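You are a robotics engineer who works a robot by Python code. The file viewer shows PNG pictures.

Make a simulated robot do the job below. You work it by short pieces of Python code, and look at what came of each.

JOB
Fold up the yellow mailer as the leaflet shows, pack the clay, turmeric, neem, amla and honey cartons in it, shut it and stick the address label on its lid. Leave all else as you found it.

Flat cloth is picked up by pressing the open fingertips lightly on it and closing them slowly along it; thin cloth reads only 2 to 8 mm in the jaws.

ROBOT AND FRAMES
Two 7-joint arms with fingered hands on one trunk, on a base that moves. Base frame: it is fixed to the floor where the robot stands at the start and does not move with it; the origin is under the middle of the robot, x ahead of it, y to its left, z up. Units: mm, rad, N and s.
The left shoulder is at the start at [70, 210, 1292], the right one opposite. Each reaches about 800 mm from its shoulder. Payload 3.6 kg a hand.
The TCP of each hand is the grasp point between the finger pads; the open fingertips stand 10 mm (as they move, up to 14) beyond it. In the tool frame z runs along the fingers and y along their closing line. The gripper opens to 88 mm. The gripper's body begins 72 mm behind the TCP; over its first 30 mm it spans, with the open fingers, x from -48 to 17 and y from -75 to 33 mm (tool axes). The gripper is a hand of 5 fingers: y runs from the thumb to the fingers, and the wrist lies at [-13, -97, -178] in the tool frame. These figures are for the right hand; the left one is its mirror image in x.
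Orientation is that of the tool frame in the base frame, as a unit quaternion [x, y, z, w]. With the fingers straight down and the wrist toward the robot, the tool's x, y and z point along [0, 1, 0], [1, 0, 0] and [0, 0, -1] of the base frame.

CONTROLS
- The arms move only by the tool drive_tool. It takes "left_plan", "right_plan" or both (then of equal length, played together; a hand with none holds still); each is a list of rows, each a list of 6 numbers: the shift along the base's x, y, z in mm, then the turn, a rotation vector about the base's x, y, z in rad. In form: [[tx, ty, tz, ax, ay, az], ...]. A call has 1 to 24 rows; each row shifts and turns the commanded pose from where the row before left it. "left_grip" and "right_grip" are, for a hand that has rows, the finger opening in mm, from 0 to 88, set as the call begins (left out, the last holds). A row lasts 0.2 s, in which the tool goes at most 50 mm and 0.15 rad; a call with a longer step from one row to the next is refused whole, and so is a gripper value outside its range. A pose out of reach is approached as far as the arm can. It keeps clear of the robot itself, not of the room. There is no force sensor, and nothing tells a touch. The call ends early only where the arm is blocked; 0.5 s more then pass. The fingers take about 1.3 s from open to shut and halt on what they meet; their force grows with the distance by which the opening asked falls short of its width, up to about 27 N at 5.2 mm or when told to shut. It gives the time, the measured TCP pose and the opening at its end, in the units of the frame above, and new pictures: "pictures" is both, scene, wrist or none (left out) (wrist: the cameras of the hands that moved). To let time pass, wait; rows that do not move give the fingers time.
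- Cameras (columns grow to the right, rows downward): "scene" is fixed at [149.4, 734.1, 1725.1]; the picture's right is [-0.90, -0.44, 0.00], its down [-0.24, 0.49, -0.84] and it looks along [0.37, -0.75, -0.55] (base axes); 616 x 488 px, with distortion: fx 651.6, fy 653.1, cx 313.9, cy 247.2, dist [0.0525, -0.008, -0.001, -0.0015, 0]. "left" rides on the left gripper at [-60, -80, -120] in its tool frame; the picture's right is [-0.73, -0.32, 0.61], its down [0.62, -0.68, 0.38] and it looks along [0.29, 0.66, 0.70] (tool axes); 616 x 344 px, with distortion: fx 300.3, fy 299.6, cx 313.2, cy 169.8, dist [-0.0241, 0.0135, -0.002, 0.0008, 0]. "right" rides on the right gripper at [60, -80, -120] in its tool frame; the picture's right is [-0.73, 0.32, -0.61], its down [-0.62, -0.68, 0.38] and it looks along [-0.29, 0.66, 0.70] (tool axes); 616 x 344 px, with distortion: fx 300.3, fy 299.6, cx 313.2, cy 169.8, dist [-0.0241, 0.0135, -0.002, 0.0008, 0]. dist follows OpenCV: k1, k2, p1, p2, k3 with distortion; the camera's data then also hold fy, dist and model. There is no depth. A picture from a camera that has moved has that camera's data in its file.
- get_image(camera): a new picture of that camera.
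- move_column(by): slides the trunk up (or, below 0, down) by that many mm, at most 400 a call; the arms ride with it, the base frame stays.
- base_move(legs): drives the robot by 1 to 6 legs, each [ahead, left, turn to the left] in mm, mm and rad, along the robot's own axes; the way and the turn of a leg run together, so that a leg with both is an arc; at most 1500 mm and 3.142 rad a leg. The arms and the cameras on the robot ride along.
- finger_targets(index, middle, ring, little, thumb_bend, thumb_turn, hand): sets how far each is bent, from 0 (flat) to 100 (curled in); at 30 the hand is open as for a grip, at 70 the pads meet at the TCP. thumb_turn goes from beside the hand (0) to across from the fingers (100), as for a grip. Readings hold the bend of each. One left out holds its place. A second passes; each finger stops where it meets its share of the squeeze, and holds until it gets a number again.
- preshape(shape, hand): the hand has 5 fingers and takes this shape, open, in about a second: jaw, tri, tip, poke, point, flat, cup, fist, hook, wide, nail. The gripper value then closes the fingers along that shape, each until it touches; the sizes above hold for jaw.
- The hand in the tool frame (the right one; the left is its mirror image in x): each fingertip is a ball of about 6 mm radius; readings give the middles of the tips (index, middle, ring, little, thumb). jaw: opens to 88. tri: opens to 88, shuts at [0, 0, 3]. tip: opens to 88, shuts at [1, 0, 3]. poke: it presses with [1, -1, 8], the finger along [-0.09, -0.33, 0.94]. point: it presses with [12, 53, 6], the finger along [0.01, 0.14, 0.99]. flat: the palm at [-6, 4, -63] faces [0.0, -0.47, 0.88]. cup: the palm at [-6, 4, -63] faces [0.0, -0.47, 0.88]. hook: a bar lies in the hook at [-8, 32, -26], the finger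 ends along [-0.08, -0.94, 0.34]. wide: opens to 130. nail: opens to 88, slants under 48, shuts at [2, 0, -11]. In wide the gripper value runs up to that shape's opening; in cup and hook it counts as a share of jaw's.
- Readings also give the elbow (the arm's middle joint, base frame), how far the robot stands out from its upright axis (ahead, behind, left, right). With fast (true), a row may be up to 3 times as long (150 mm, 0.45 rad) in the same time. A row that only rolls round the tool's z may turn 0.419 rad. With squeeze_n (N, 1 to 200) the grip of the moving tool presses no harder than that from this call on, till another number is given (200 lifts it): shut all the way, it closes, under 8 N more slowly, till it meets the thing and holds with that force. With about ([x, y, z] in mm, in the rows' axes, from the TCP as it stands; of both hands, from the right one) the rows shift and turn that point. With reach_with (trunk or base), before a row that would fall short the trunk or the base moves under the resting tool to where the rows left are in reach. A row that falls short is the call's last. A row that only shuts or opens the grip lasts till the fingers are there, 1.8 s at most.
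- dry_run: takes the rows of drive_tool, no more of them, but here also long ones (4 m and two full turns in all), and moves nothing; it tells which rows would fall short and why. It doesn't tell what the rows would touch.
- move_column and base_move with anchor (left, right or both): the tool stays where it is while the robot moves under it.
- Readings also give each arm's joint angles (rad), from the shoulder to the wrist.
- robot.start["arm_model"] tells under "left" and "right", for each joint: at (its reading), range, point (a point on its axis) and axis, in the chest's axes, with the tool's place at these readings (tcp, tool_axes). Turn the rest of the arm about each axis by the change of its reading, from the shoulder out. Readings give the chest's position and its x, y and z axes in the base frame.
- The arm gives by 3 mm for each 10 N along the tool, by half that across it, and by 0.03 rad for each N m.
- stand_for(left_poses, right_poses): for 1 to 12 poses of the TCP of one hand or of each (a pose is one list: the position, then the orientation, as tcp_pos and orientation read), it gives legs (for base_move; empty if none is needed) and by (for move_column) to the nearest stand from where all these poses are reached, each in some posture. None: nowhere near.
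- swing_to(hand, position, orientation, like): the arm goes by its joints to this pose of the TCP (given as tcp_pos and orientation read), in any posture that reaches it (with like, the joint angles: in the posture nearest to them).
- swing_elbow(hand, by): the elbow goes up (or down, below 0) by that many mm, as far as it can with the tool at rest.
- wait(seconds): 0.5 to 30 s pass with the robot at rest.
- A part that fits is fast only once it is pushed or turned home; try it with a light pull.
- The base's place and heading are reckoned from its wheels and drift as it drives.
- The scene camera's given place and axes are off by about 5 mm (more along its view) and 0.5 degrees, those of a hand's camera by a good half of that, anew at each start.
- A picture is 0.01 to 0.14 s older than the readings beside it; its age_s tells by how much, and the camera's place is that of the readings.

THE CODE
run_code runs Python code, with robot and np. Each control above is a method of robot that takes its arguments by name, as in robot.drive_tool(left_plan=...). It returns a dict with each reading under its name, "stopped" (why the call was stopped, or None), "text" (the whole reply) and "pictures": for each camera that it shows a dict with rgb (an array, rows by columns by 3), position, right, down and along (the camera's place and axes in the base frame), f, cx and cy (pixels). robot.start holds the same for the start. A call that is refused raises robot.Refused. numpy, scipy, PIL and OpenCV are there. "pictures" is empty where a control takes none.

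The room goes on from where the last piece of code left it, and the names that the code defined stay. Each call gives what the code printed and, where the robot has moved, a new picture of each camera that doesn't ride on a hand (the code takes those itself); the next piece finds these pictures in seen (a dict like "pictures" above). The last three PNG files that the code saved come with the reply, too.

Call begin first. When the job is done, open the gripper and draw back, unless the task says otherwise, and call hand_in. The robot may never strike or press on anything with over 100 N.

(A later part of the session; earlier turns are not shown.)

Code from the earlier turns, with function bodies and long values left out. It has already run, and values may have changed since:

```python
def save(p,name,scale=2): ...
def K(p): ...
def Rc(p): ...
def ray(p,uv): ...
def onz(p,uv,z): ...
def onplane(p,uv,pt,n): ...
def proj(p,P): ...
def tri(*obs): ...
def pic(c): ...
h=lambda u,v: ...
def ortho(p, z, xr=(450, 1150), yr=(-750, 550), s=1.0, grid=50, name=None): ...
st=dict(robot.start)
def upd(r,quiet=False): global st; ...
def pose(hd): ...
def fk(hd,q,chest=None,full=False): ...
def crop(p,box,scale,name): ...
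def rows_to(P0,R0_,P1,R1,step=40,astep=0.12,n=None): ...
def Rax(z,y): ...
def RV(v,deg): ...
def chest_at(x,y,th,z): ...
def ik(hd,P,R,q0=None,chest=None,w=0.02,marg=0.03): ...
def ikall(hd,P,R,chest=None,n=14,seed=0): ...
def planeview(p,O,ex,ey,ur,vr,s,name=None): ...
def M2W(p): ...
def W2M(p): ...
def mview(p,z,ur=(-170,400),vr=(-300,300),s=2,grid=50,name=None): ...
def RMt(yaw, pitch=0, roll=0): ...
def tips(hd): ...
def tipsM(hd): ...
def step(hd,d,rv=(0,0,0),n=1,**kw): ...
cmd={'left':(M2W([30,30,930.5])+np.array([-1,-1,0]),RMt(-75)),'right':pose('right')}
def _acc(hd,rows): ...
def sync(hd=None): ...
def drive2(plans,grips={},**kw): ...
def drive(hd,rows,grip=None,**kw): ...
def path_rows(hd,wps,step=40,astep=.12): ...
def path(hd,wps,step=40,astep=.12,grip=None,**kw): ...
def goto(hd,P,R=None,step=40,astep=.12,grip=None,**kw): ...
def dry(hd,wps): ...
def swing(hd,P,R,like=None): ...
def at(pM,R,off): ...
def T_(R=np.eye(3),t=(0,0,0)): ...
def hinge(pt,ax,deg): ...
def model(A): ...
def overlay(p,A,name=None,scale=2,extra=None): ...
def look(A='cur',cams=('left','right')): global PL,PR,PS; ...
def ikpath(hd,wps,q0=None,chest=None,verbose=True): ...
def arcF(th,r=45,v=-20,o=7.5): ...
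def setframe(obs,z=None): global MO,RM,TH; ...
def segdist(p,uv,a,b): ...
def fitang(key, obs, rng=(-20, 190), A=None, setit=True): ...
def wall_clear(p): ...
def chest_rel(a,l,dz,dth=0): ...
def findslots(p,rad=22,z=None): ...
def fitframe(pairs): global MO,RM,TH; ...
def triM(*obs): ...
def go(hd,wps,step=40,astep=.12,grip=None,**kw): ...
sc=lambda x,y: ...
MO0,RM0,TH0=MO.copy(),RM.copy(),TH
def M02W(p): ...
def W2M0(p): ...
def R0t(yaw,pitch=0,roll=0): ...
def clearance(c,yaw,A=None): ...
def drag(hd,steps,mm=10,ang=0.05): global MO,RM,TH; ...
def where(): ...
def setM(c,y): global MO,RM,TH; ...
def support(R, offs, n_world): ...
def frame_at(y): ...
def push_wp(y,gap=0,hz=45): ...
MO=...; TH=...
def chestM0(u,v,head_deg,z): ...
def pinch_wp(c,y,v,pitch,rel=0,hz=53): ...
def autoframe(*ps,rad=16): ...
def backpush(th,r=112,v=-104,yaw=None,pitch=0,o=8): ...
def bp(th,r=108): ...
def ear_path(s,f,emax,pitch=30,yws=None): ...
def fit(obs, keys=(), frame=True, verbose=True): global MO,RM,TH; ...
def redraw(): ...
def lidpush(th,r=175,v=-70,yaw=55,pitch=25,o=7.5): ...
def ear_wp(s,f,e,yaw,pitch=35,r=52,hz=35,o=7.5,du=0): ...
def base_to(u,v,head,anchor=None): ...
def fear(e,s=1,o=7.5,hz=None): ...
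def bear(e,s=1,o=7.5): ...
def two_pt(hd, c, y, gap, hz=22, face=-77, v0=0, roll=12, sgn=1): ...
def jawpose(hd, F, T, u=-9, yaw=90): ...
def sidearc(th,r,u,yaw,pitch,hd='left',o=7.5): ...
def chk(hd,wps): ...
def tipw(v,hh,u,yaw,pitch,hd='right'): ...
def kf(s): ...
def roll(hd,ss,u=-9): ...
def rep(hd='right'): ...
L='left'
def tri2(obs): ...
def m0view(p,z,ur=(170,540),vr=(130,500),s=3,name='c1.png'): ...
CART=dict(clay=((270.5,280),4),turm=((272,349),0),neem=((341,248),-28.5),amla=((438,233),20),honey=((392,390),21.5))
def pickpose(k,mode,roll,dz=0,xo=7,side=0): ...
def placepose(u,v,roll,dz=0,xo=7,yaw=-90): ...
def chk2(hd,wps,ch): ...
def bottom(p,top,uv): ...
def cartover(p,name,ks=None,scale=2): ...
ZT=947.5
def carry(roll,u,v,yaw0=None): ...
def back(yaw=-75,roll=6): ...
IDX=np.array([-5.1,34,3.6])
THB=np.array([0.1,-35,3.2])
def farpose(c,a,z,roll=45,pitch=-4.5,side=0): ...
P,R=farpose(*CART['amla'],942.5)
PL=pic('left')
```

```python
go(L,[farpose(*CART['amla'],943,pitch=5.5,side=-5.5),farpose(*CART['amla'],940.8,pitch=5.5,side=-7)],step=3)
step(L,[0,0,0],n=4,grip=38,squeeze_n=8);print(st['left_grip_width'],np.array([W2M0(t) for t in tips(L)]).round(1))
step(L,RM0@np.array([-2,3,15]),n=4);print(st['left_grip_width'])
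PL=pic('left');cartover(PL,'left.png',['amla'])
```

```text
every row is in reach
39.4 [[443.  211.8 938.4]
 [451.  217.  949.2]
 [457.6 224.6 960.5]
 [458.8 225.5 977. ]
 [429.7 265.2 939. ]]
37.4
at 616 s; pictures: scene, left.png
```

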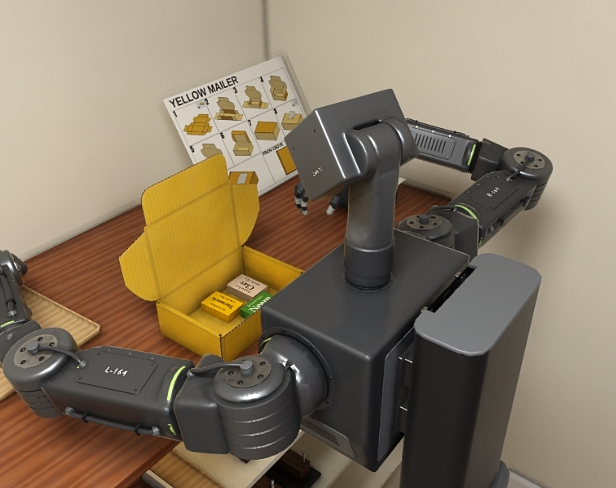

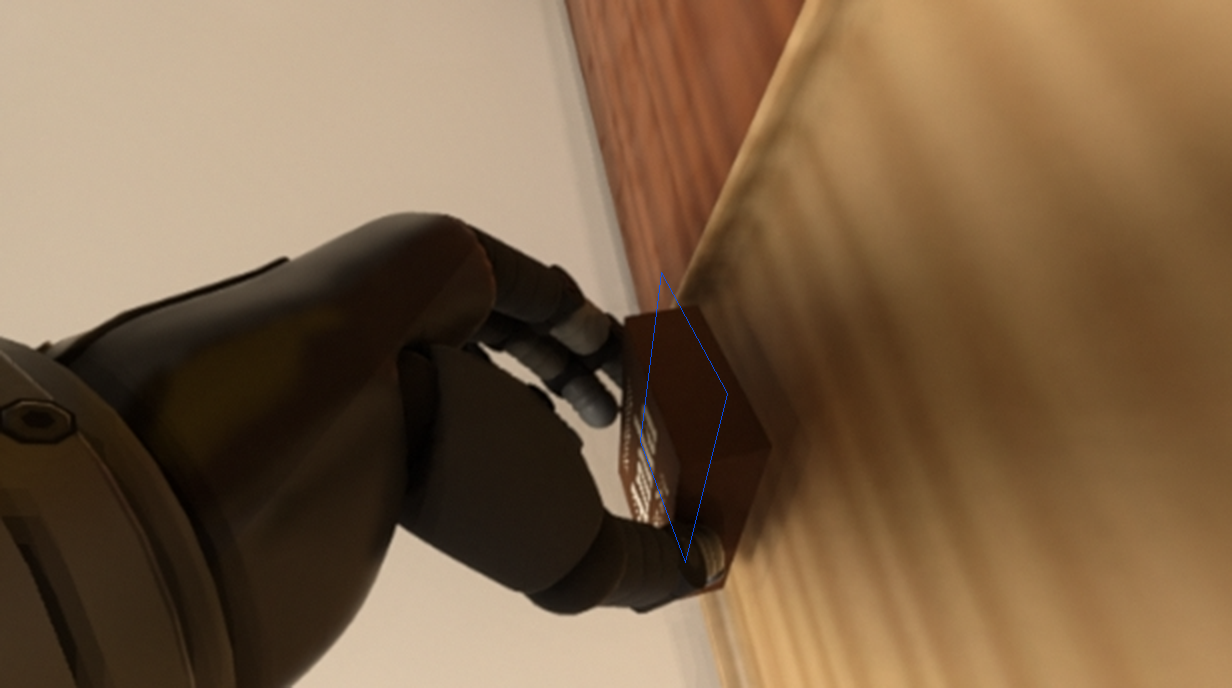

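```python
go(L,[farpose((400,260),16,955,pitch=5.5,side=-6),farpose((285,290),2,953,pitch=5.5,side=-6)],step=14,astep=.05)
go(L,[farpose((285,290),2,941.5,pitch=5.5,side=-6)],step=4)
step(L,[0,0,0],n=3,grip=60)
go(L,[farpose((285,290),2,975,pitch=5.5,side=-6)],step=12)
CART['amla']=((285,296),2)
go(L,[pickpose('amla','w',6,dz=45)],step=25)
PL=pic('left');cartover(PL,'left.png',['amla','honey'])
```

```text
every row is in reach
every row is in reach
every row is in reach
every row is in reach
at 624 s; pictures: scene, left.png
```

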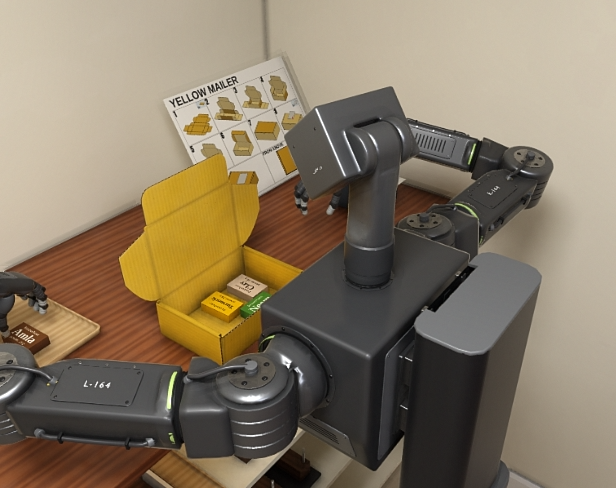

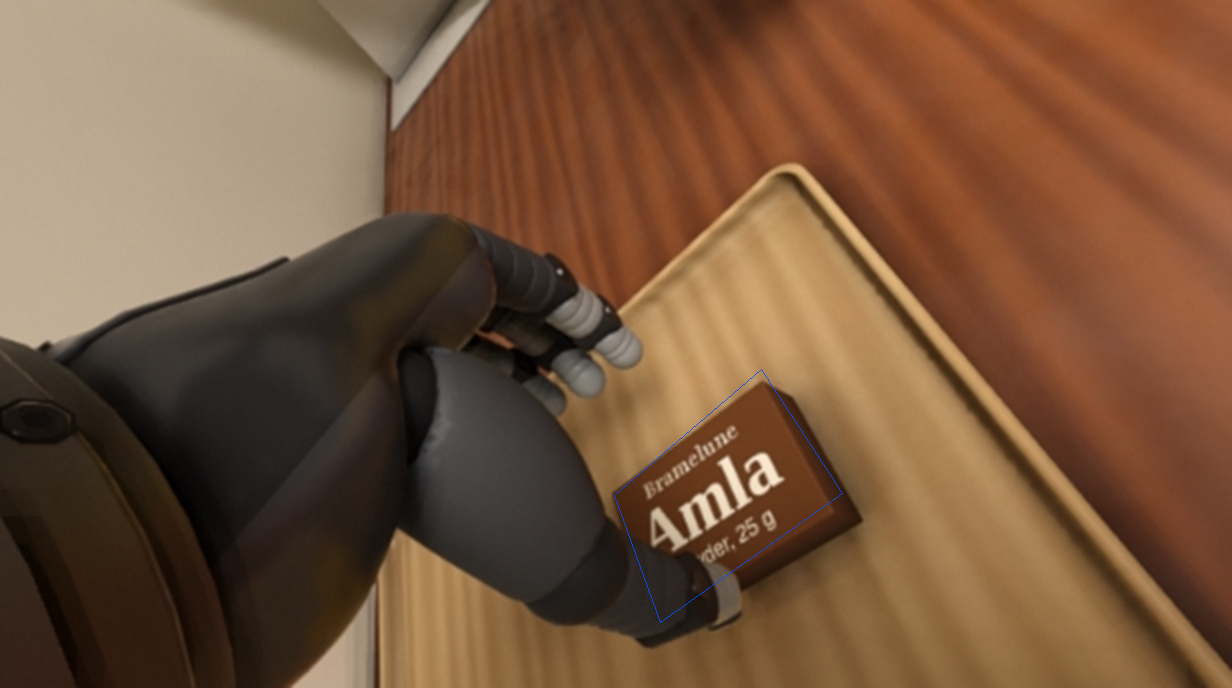

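```python
def fitcart(k,p,a,b,c):
    # a,b: ends of a short side; c: far end of the long side from a
    A,B,C=[W2M0(onz(p,h(*uv),ZT))[:2] for uv in(a,b,c)]
    ang=np.degrees(np.arctan2(*(C-A)[::-1]));CART[k]=(tuple((B+C)/2),ang);print(k,CART[k],np.linalg.norm(B-A).round(1),np.linalg.norm(C-A).round(1))
fitcart('amla',PL,(762,381),(826,513),(611,492))
go(L,[pickpose('amla','w',6,dz=25),pickpose('amla','w',6,dz=-0.3)],step=10)
step(L,[0,0,0],n=4,grip=36,squeeze_n=8);print(st['left_grip_width'])
step(L,[0,0,45],n=5);print(st['left_grip_width'])
carry(6,28,60,yaw0=-88)
print(st['left_grip_width'],st['left_joint angles'],W2M(st['left_elbow']).round())
look(cams=('left','scene'))
```

```text
amla ((np.float64(288.6735902101192), np.float64(296.1159911686661)), np.float64(-2.552824694182497)) 43.5 68.1
every row is in reach
40.1
39.6
every row is in reach
39.5 [1.778, 0.576, -1.609, 1.995, 1.782, -0.913, -0.211] [ -65.  438. 1192.]
at 633 s; pictures: scene, left.png, scene.png
```

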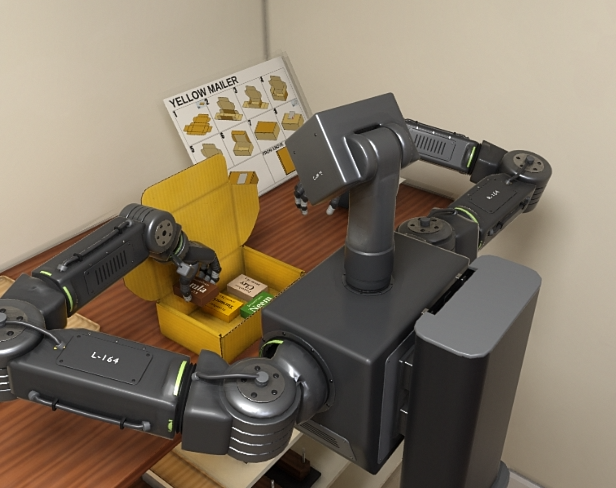

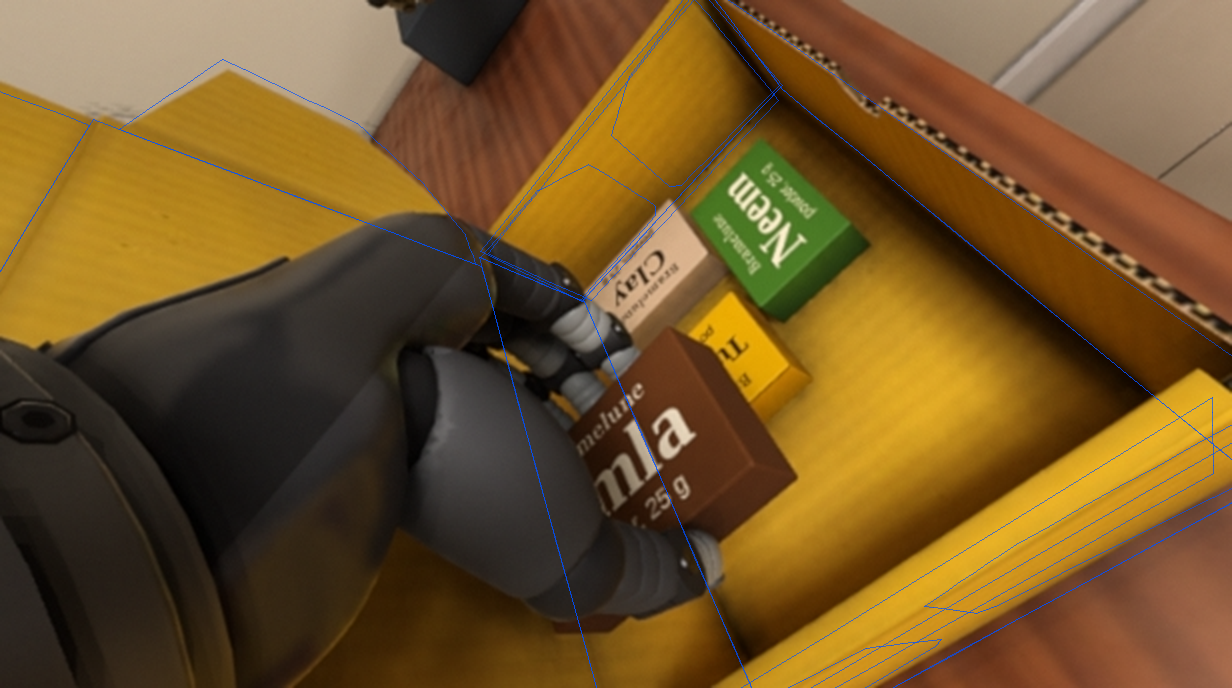

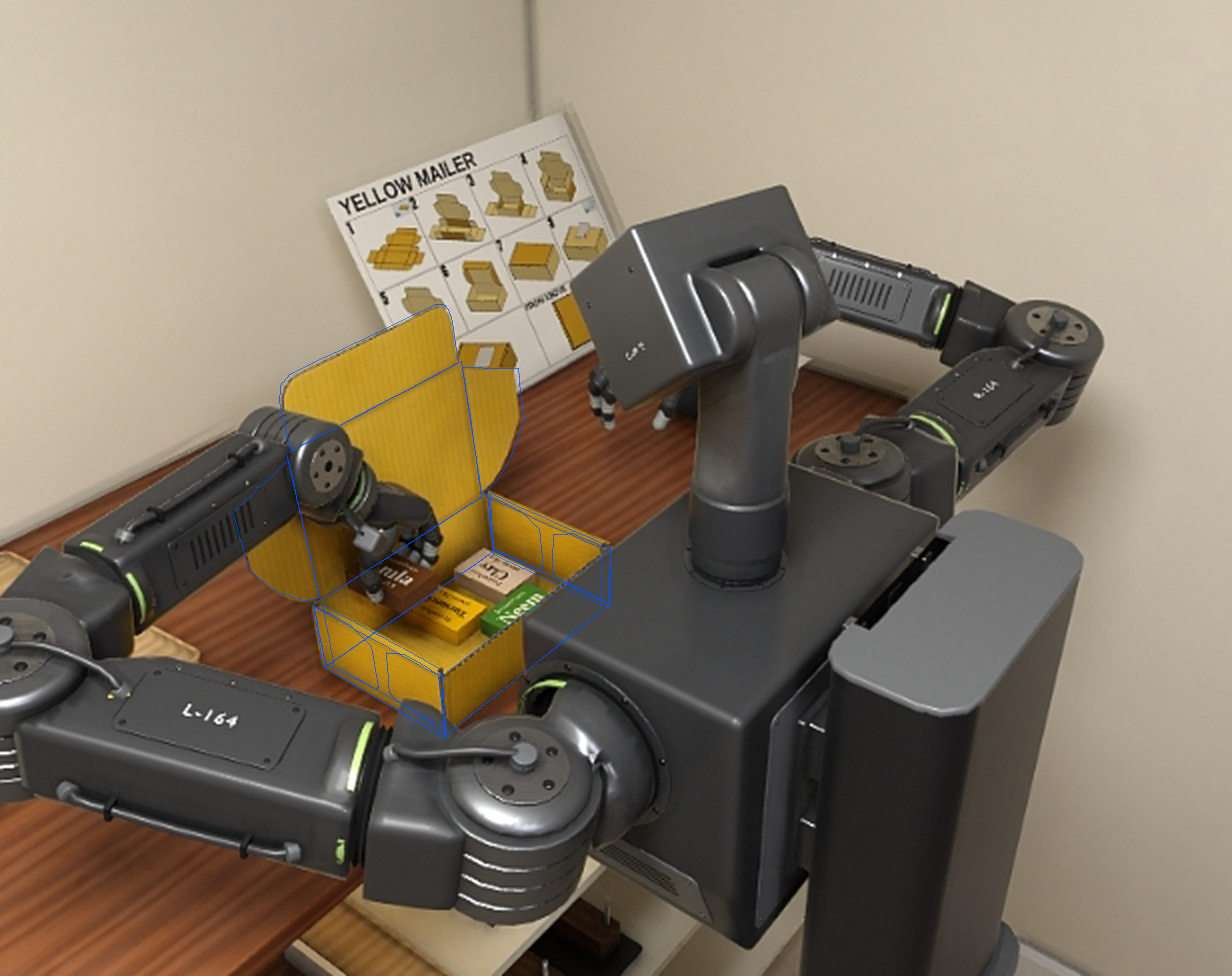

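```python
go(L,[placepose(28,58,6,dz=60),placepose(28,58,6,dz=15)],step=18)
go(L,[placepose(28,58,6,dz=2),placepose(28,55,6,dz=1.5),placepose(28,55,6,dz=0)],step=5)
print(W2M(pose(L)[0]).round(1),W2M(cmd[L][0]).round(1))
step(L,[0,0,0],n=3,grip=50)
go(L,[placepose(28,54,6,dz=25),placepose(20,54,6,dz=85)],step=15)
look(cams=('left','scene'))
back(-50,4)
def lpose(c,a,z,pitch,roll=4,xo=7):
    R=R0t(a,pitch,roll);return (M02W([*c,z])-R0t(a)[:,0]*xo-R@np.array([0,0,2.5]),R)
for p in(4,8,12): chk2(L,[lpose(*CART['honey'],938.5,p)],None)
```

```text
every row is in reach
every row is in reach
left off cmd by (M) [0.3 1.3 5.4] 0.015
[ 21.3  56.3 942.4] [ 21.  55. 937.]
left off cmd by (M) [ 0.5 -0.6  4. ] 0.014
every row is in reach
every row is in reach
[ 1.63  0.43 -1.83  0.8   1.14 -1.03  0.99] 0.0 0.0 elb0 [  17.  438. 1144.] wr0 [ 293.  344. 1112.] d 574
[ 1.62  0.47 -1.81  0.91  1.01 -1.03  1.1 ] 0.0 0.0 elb0 [  13.  452. 1140.] wr0 [ 282.  340. 1104.] d 563
[ 1.6   0.51 -1.78  1.    0.87 -1.04  1.19] 0.0 0.0 elb0 [  10.  463. 1135.] wr0 [ 271.  337. 1095.] d 553
at 643 s; pictures: scene, left.png, scene.png
```

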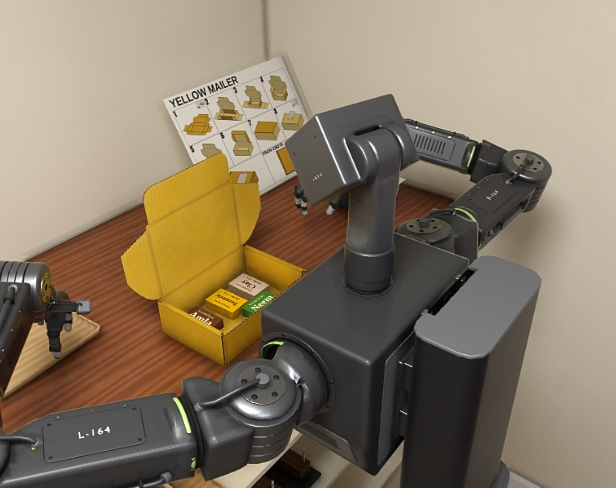

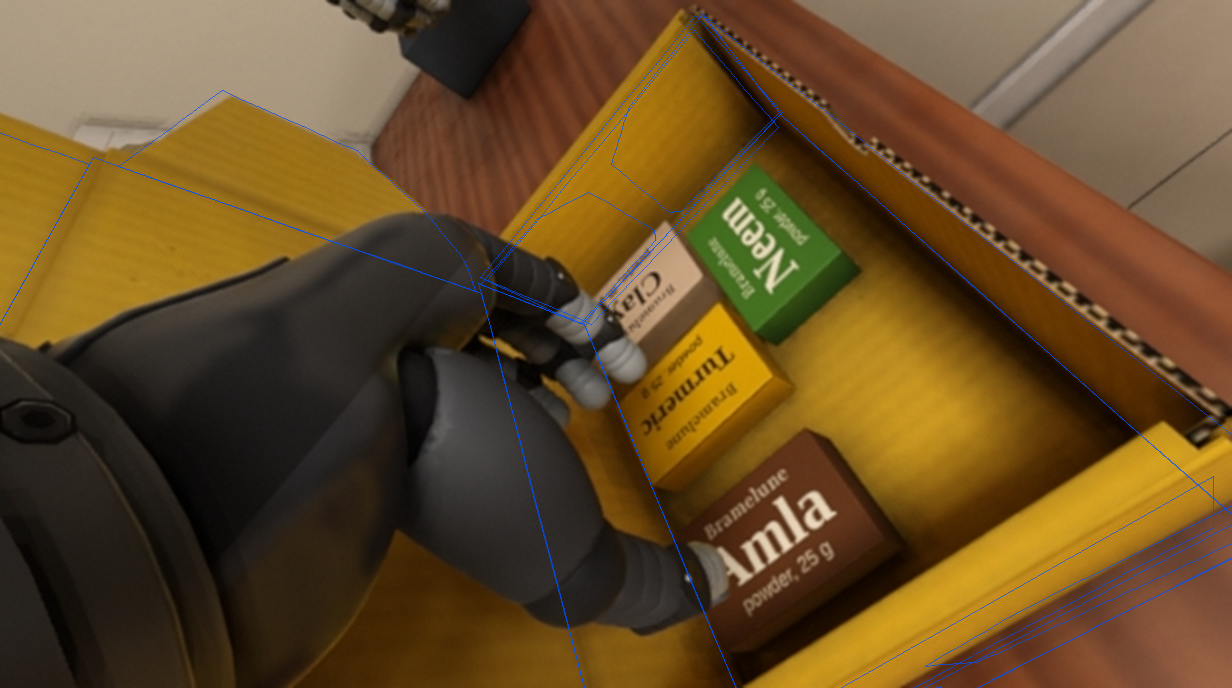

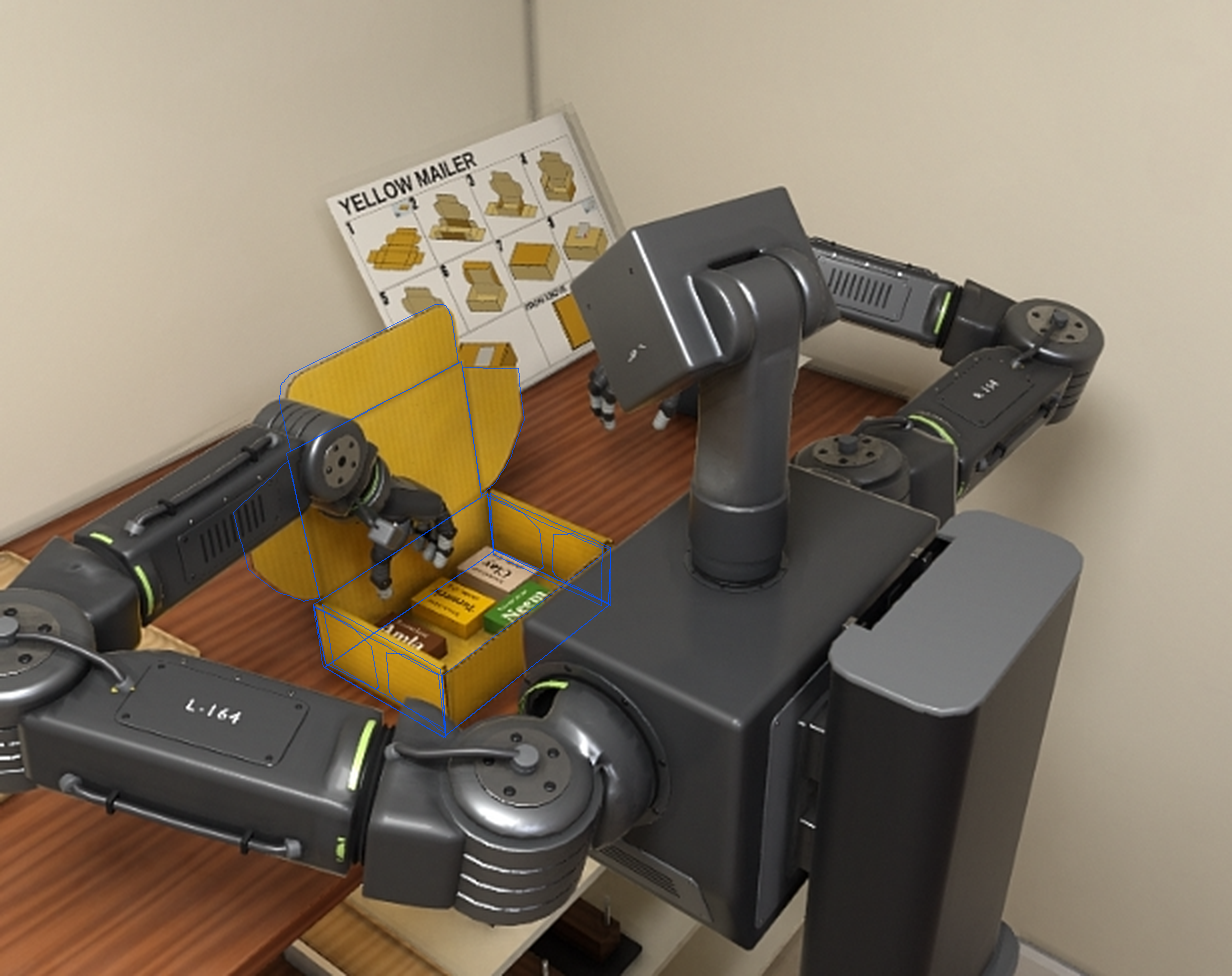

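```python
go(L,[(M02W([270,350,1010]),R0t(-10,2,4)),lpose(*CART['honey'],983,2)],step=30,grip=82)
PL=pic('left');cartover(PL,'left.png',['honey']);print(np.array([W2M0(t) for t in tips(L)]).round(1),st['left_joint angles'])
setM(W2M0(MO)[:2]+[0,-4.5],np.degrees(TH-TH0))
look(cams=('right','scene'))
```

```text
every row is in reach
[[ 437.9  396.1  981.9]
 [ 434.7  409.5  984.4]
 [ 428.6  422.5  989.3]
 [ 423.1  432.4 1003.5]
 [ 349.6  366.3  982.5]] [1.679, 0.421, -1.751, 0.754, 1.18, -1.127, 0.887]
at 645 s; pictures: scene, left.png, right.png, scene.png
```

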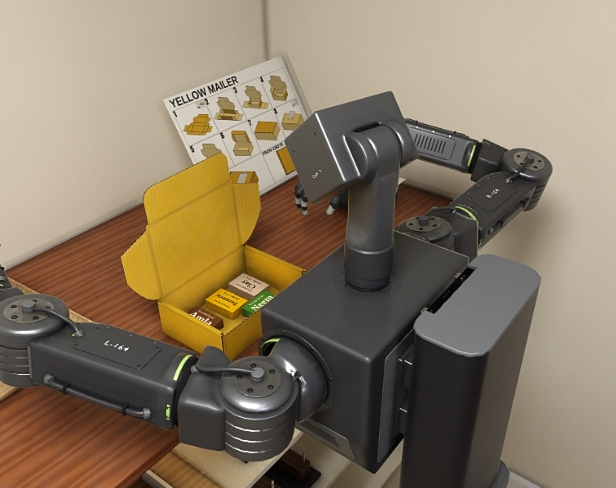

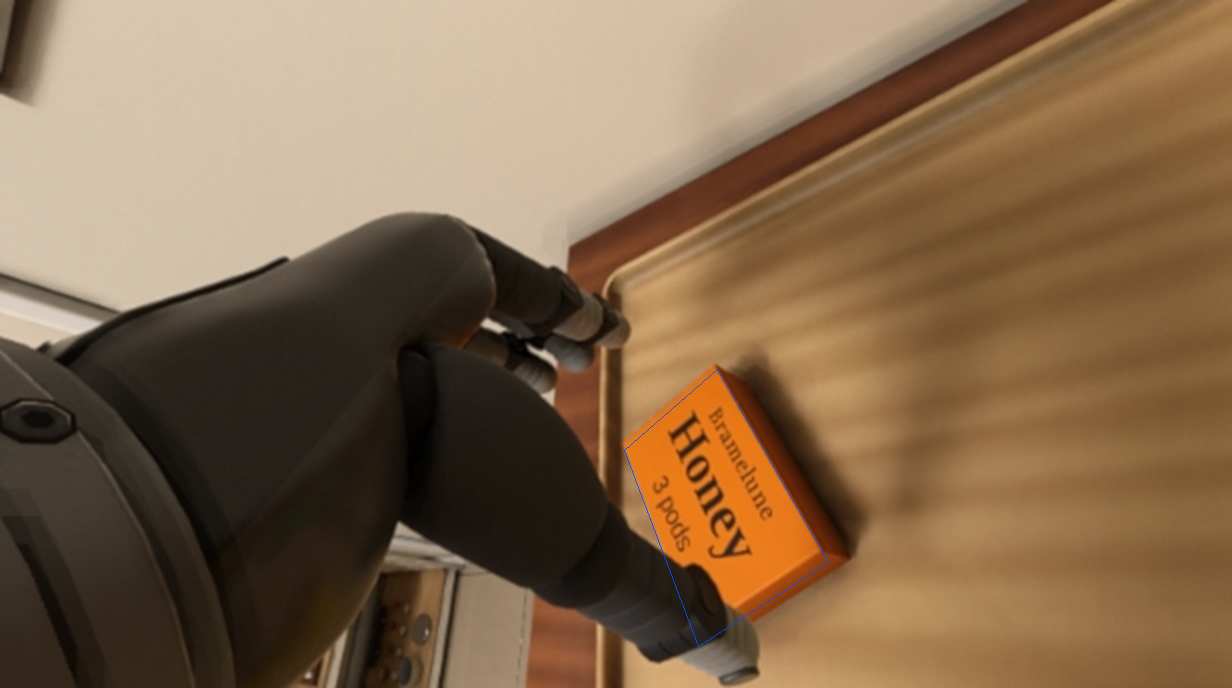

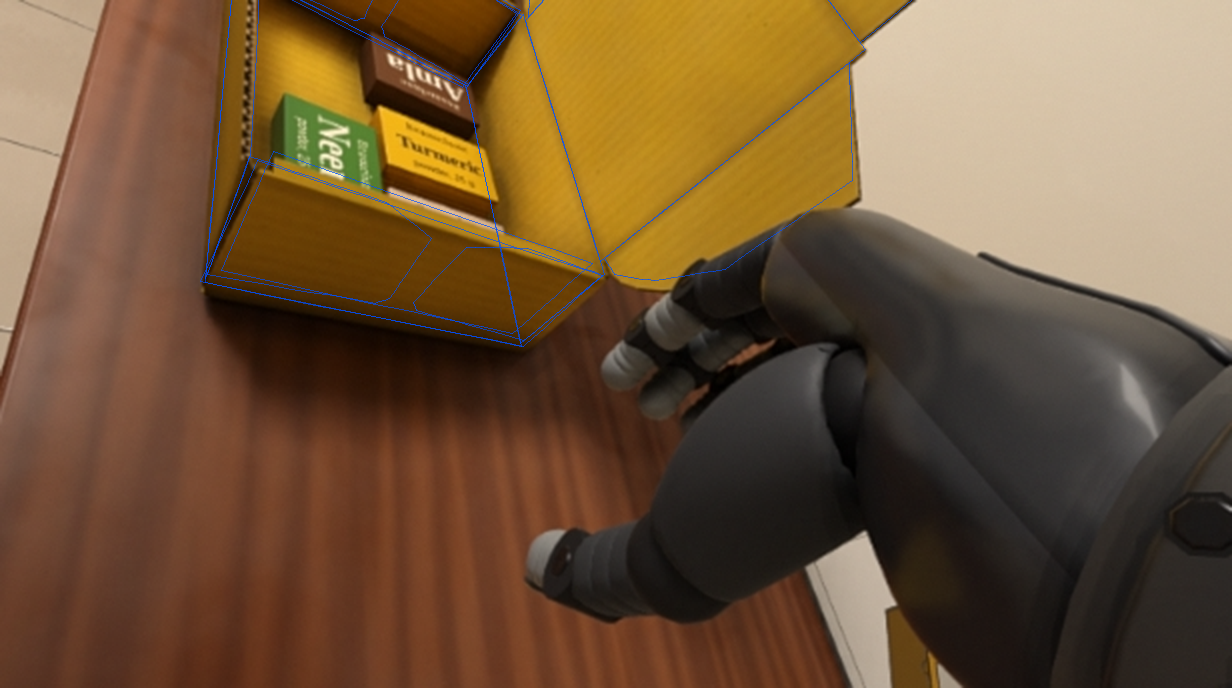

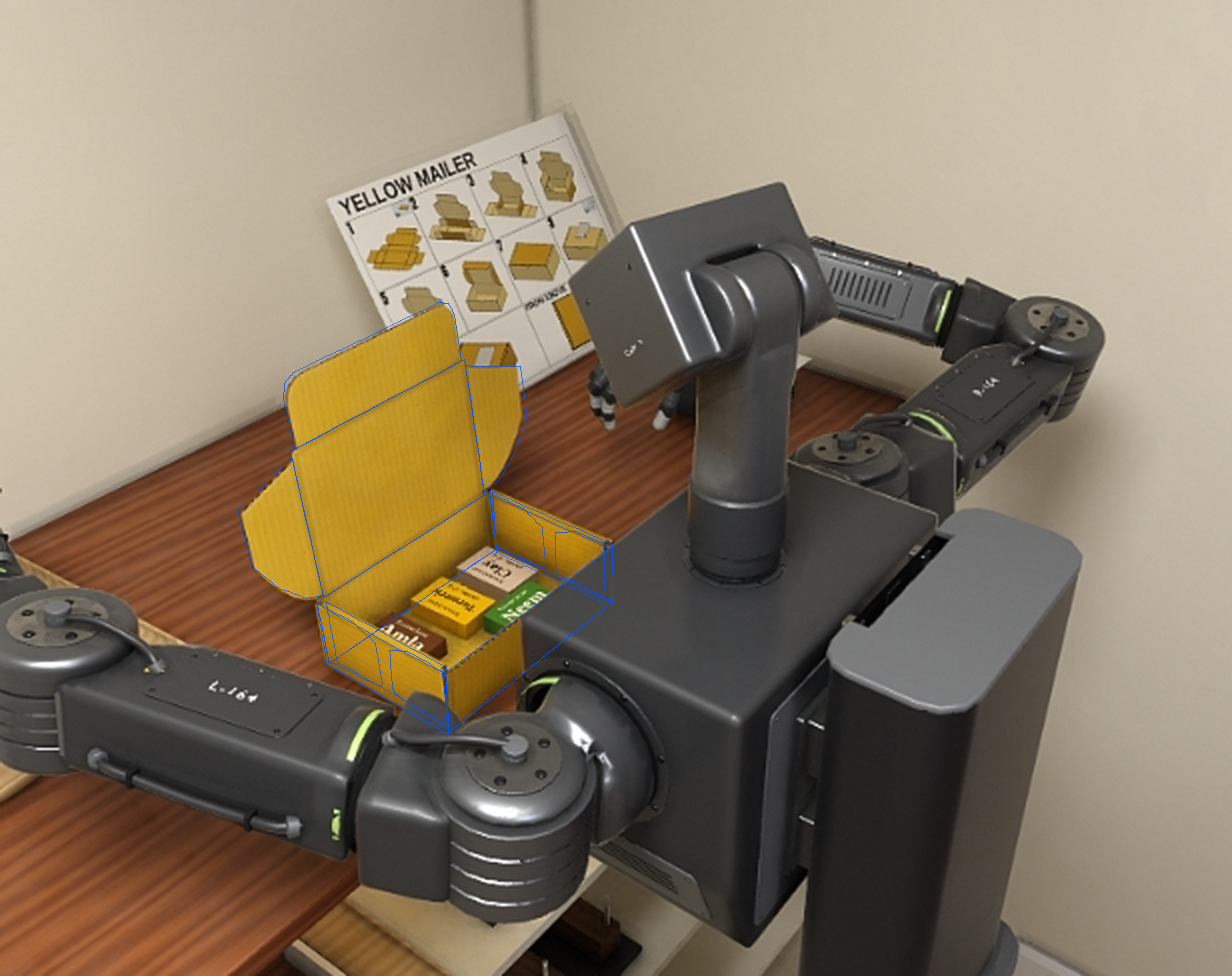

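```python
setM(W2M0(MO)[:2]+[0,-1.5],np.degrees(TH-TH0))
go(L,[lpose(*CART['honey'],960,2),lpose(*CART['honey'],938.8,2)],step=8)
step(L,[0,0,0],n=4,grip=60,squeeze_n=8);print(st['left_grip_width'],np.array([W2M0(t) for t in tips(L)]).round(1))
step(L,RM0@np.array([-5,0,45]),n=5);print(st['left_grip_width'])
go(L,[(M02W([260,350,1012]),R0t(-20,1,4))],step=30)
def placeh(u,v,dz): 
    P,R=placepose(u,v,4,dz=dz);return (P,RMt(-90,2,4))
go(L,[(M02W([150,320,1015]),R0t(-65,2,4)),(M02W([55,265,1020]),R0t(-88,2,4)),(M2W([-10,110,1020]),RMt(-90,2,4)),placeh(-36,46,80)],step=30,astep=.1)
print(st['left_grip_width'],st['left_joint angles'],W2M(st['left_elbow']).round())
look(cams=('left','right'))
```

```text
every row is in reach
68.4 [[432.2 391.9 938.4]
 [427.1 404.8 939.9]
 [422.3 417.9 943.1]
 [415.  428.1 954.5]
 [357.  367.9 936.5]]
68.4
every row is in reach
every row is in reach
66.0 [1.812, 0.56, -1.609, 2.18, 1.698, -0.852, 0.04] [ -64.  438. 1199.]
at 657 s; pictures: scene, left.png, right.png
```

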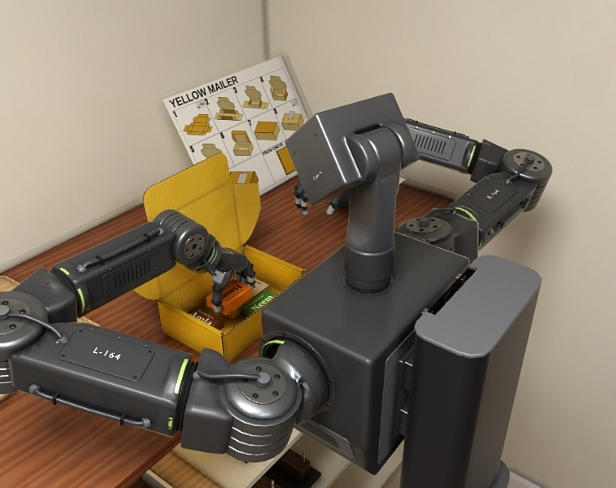

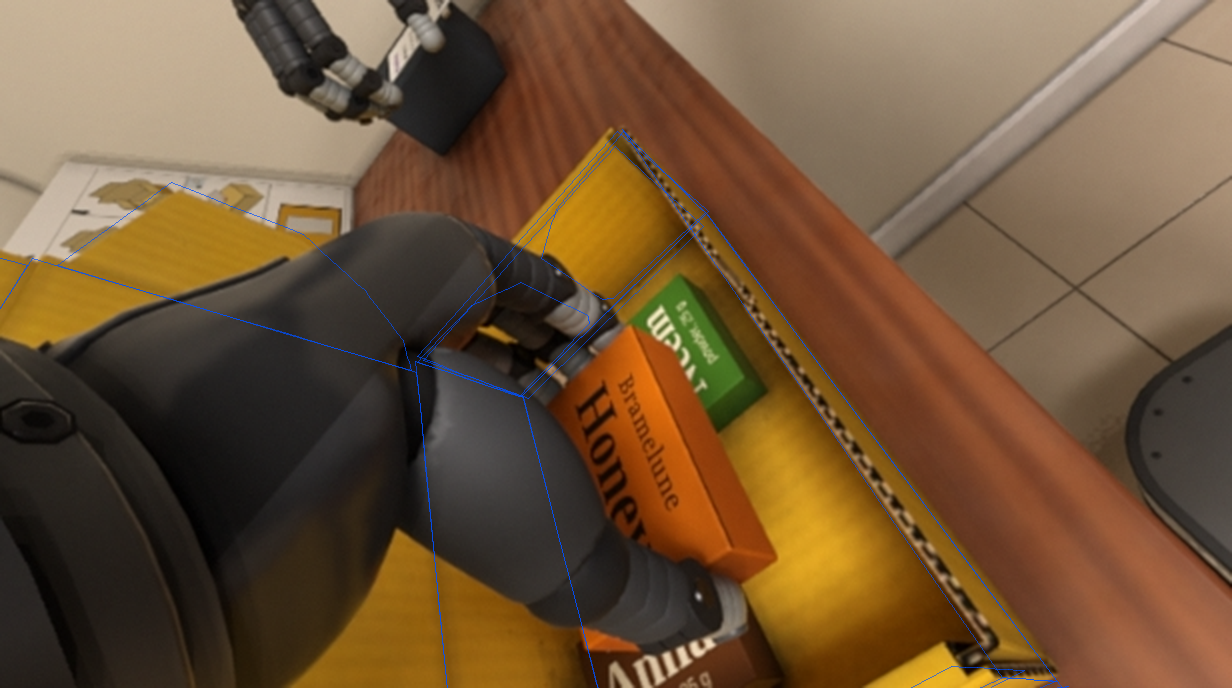

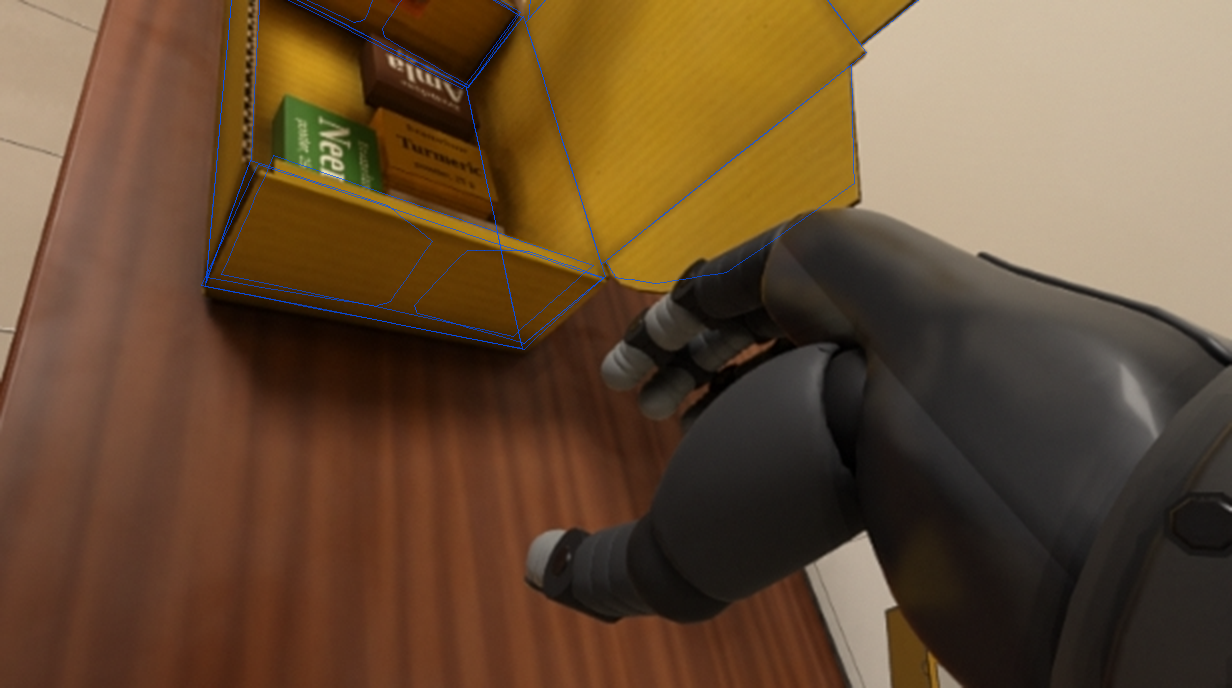

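```python
go(L,[placeh(-36,46,22)],step=18)
go(L,[placeh(-36,45,6)],step=6);print(W2M(pose(L)[0]).round(1),W2M(cmd[L][0]).round(1))
go(L,[placeh(-34,42,2),placeh(-33,42,0.3)],step=4);print(W2M(pose(L)[0]).round(1),W2M(cmd[L][0]).round(1))
step(L,[0,0,0],n=3,grip=76)
go(L,[placeh(-33,42,25),placeh(-25,45,85),(M2W([-10,130,1050]),RMt(-75,0,0))],step=18)
look(cams=('left','right','scene'))
```

```text
every row is in reach
every row is in reach
[-43.4  45.4 943.9] [-43.  45. 943.]
every row is in reach
[-40.6  41.  939.3] [-40.   42.  937.3]
every row is in reach
at 665 s; pictures: scene, left.png, right.png, scene.png
```

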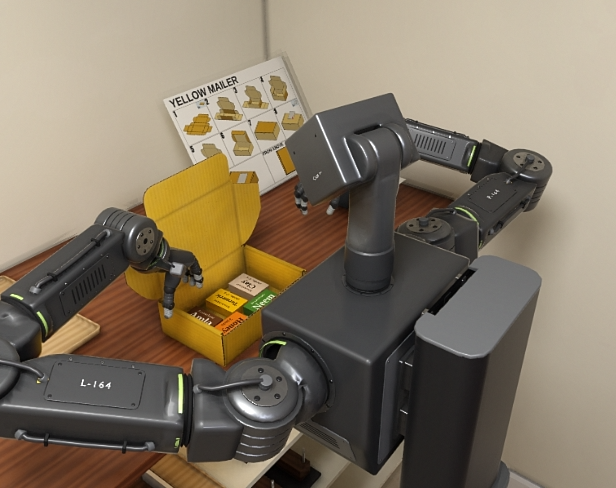

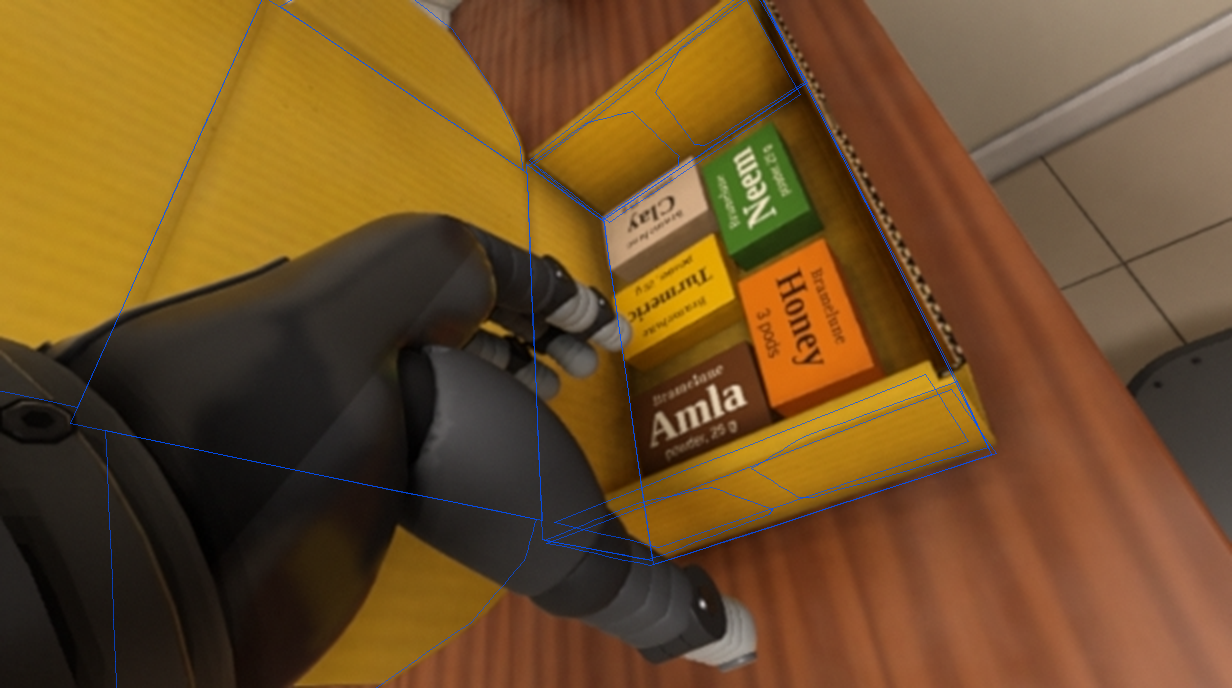

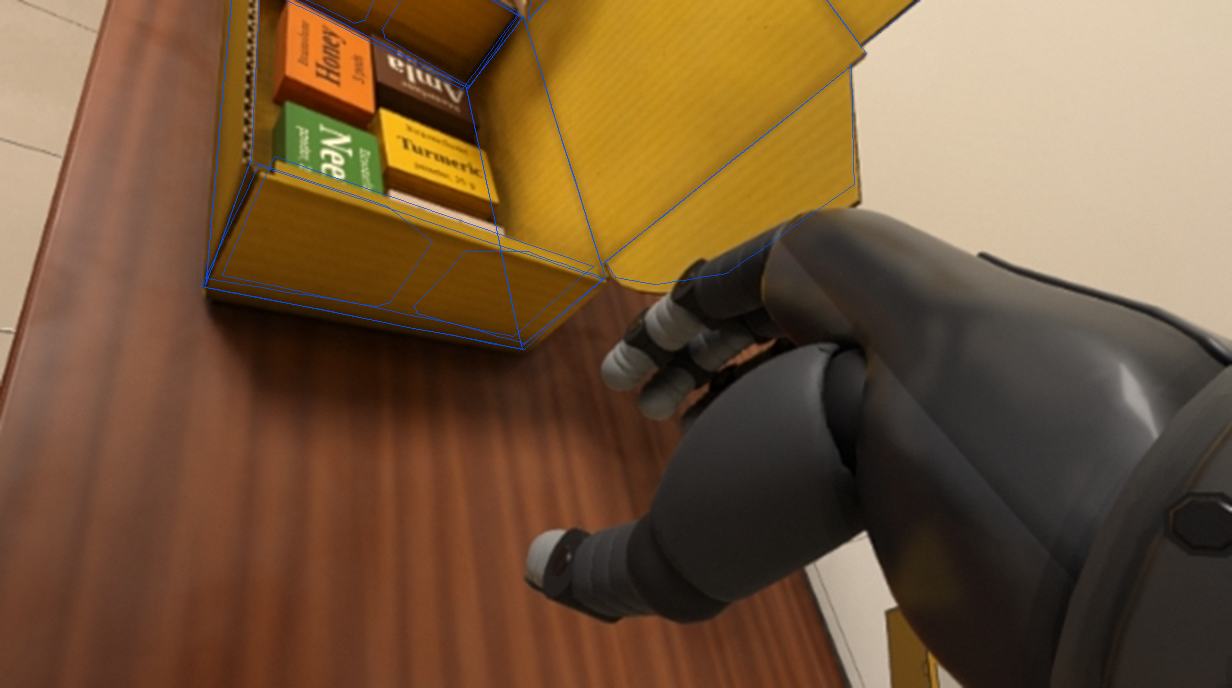

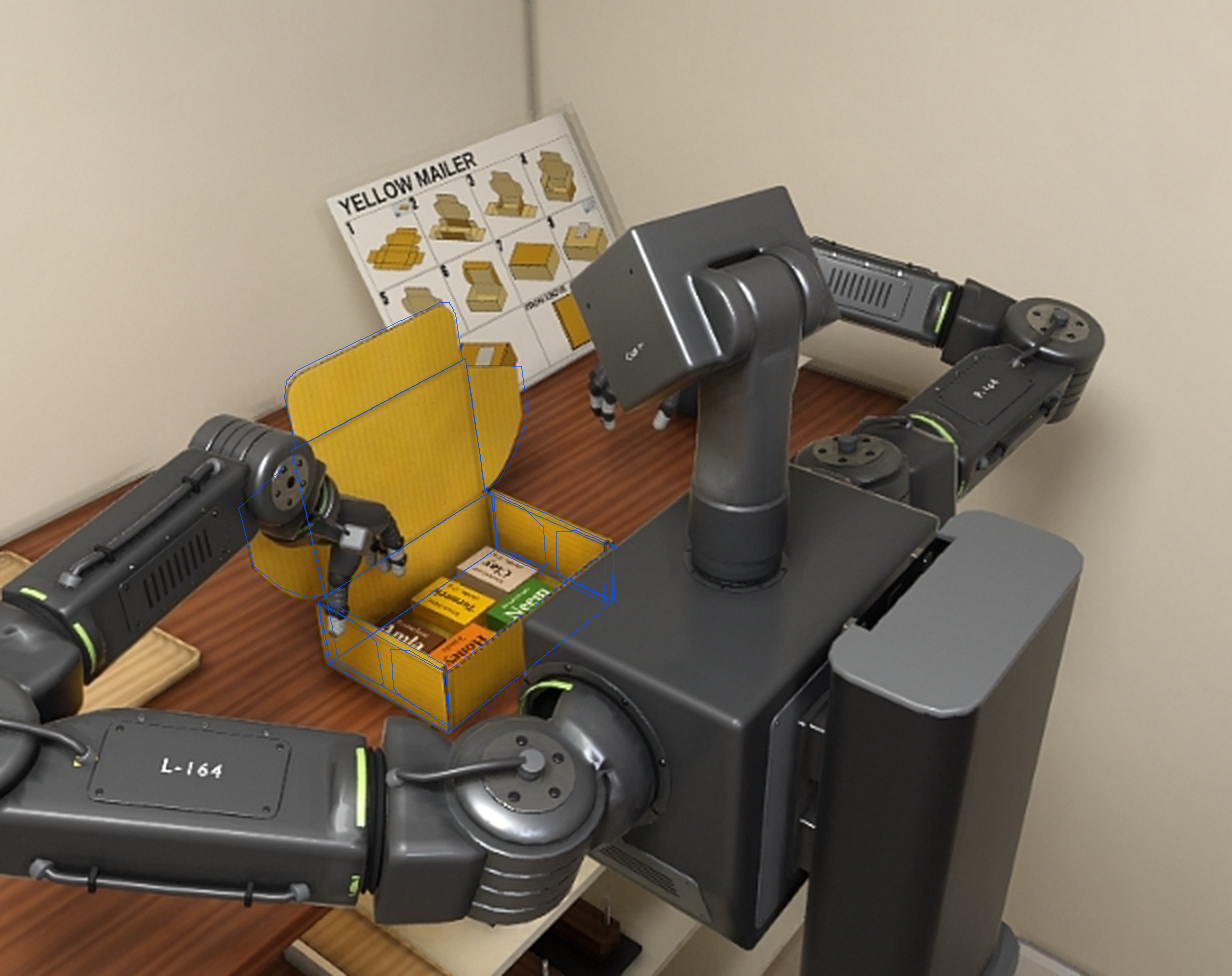

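```python
mview(PL,943,ur=(-100,110),vr=(-140,140),s=4,name='c1.png')
go(L,[(M2W([-20,230,1060]),RMt(-65,8))],step=30,grip=60)
base_to(-410,70,-4.2,anchor='both')
r=upd(robot.move_column(by=50,anchor='both'));sync()
print(W2M(pose('right')[0]).round(),st['right_joint angles'],W2M(pose('left')[0]).round(),st['left_joint angles'],st['chest position'],W2M(st['right_elbow']).round(),W2M(st['left_elbow']).round())
look(cams=('left','right'))
```

```text
every row is in reach
stand M0 [-411.   72.] -4.0 wall 174
[ -11. -243. 1050.] [1.297, 1.56, -1.222, 2.201, 1.923, -0.826, -0.417] [ -19.  232. 1061.] [1.691, 1.417, -1.562, 2.147, 2.012, -0.958, -0.513] [289.9, -2.9, 1183.4] [-327. -510. 1186.] [-298.  514. 1195.]
at 671 s; pictures: scene, c1.png, left.png, right.png
```

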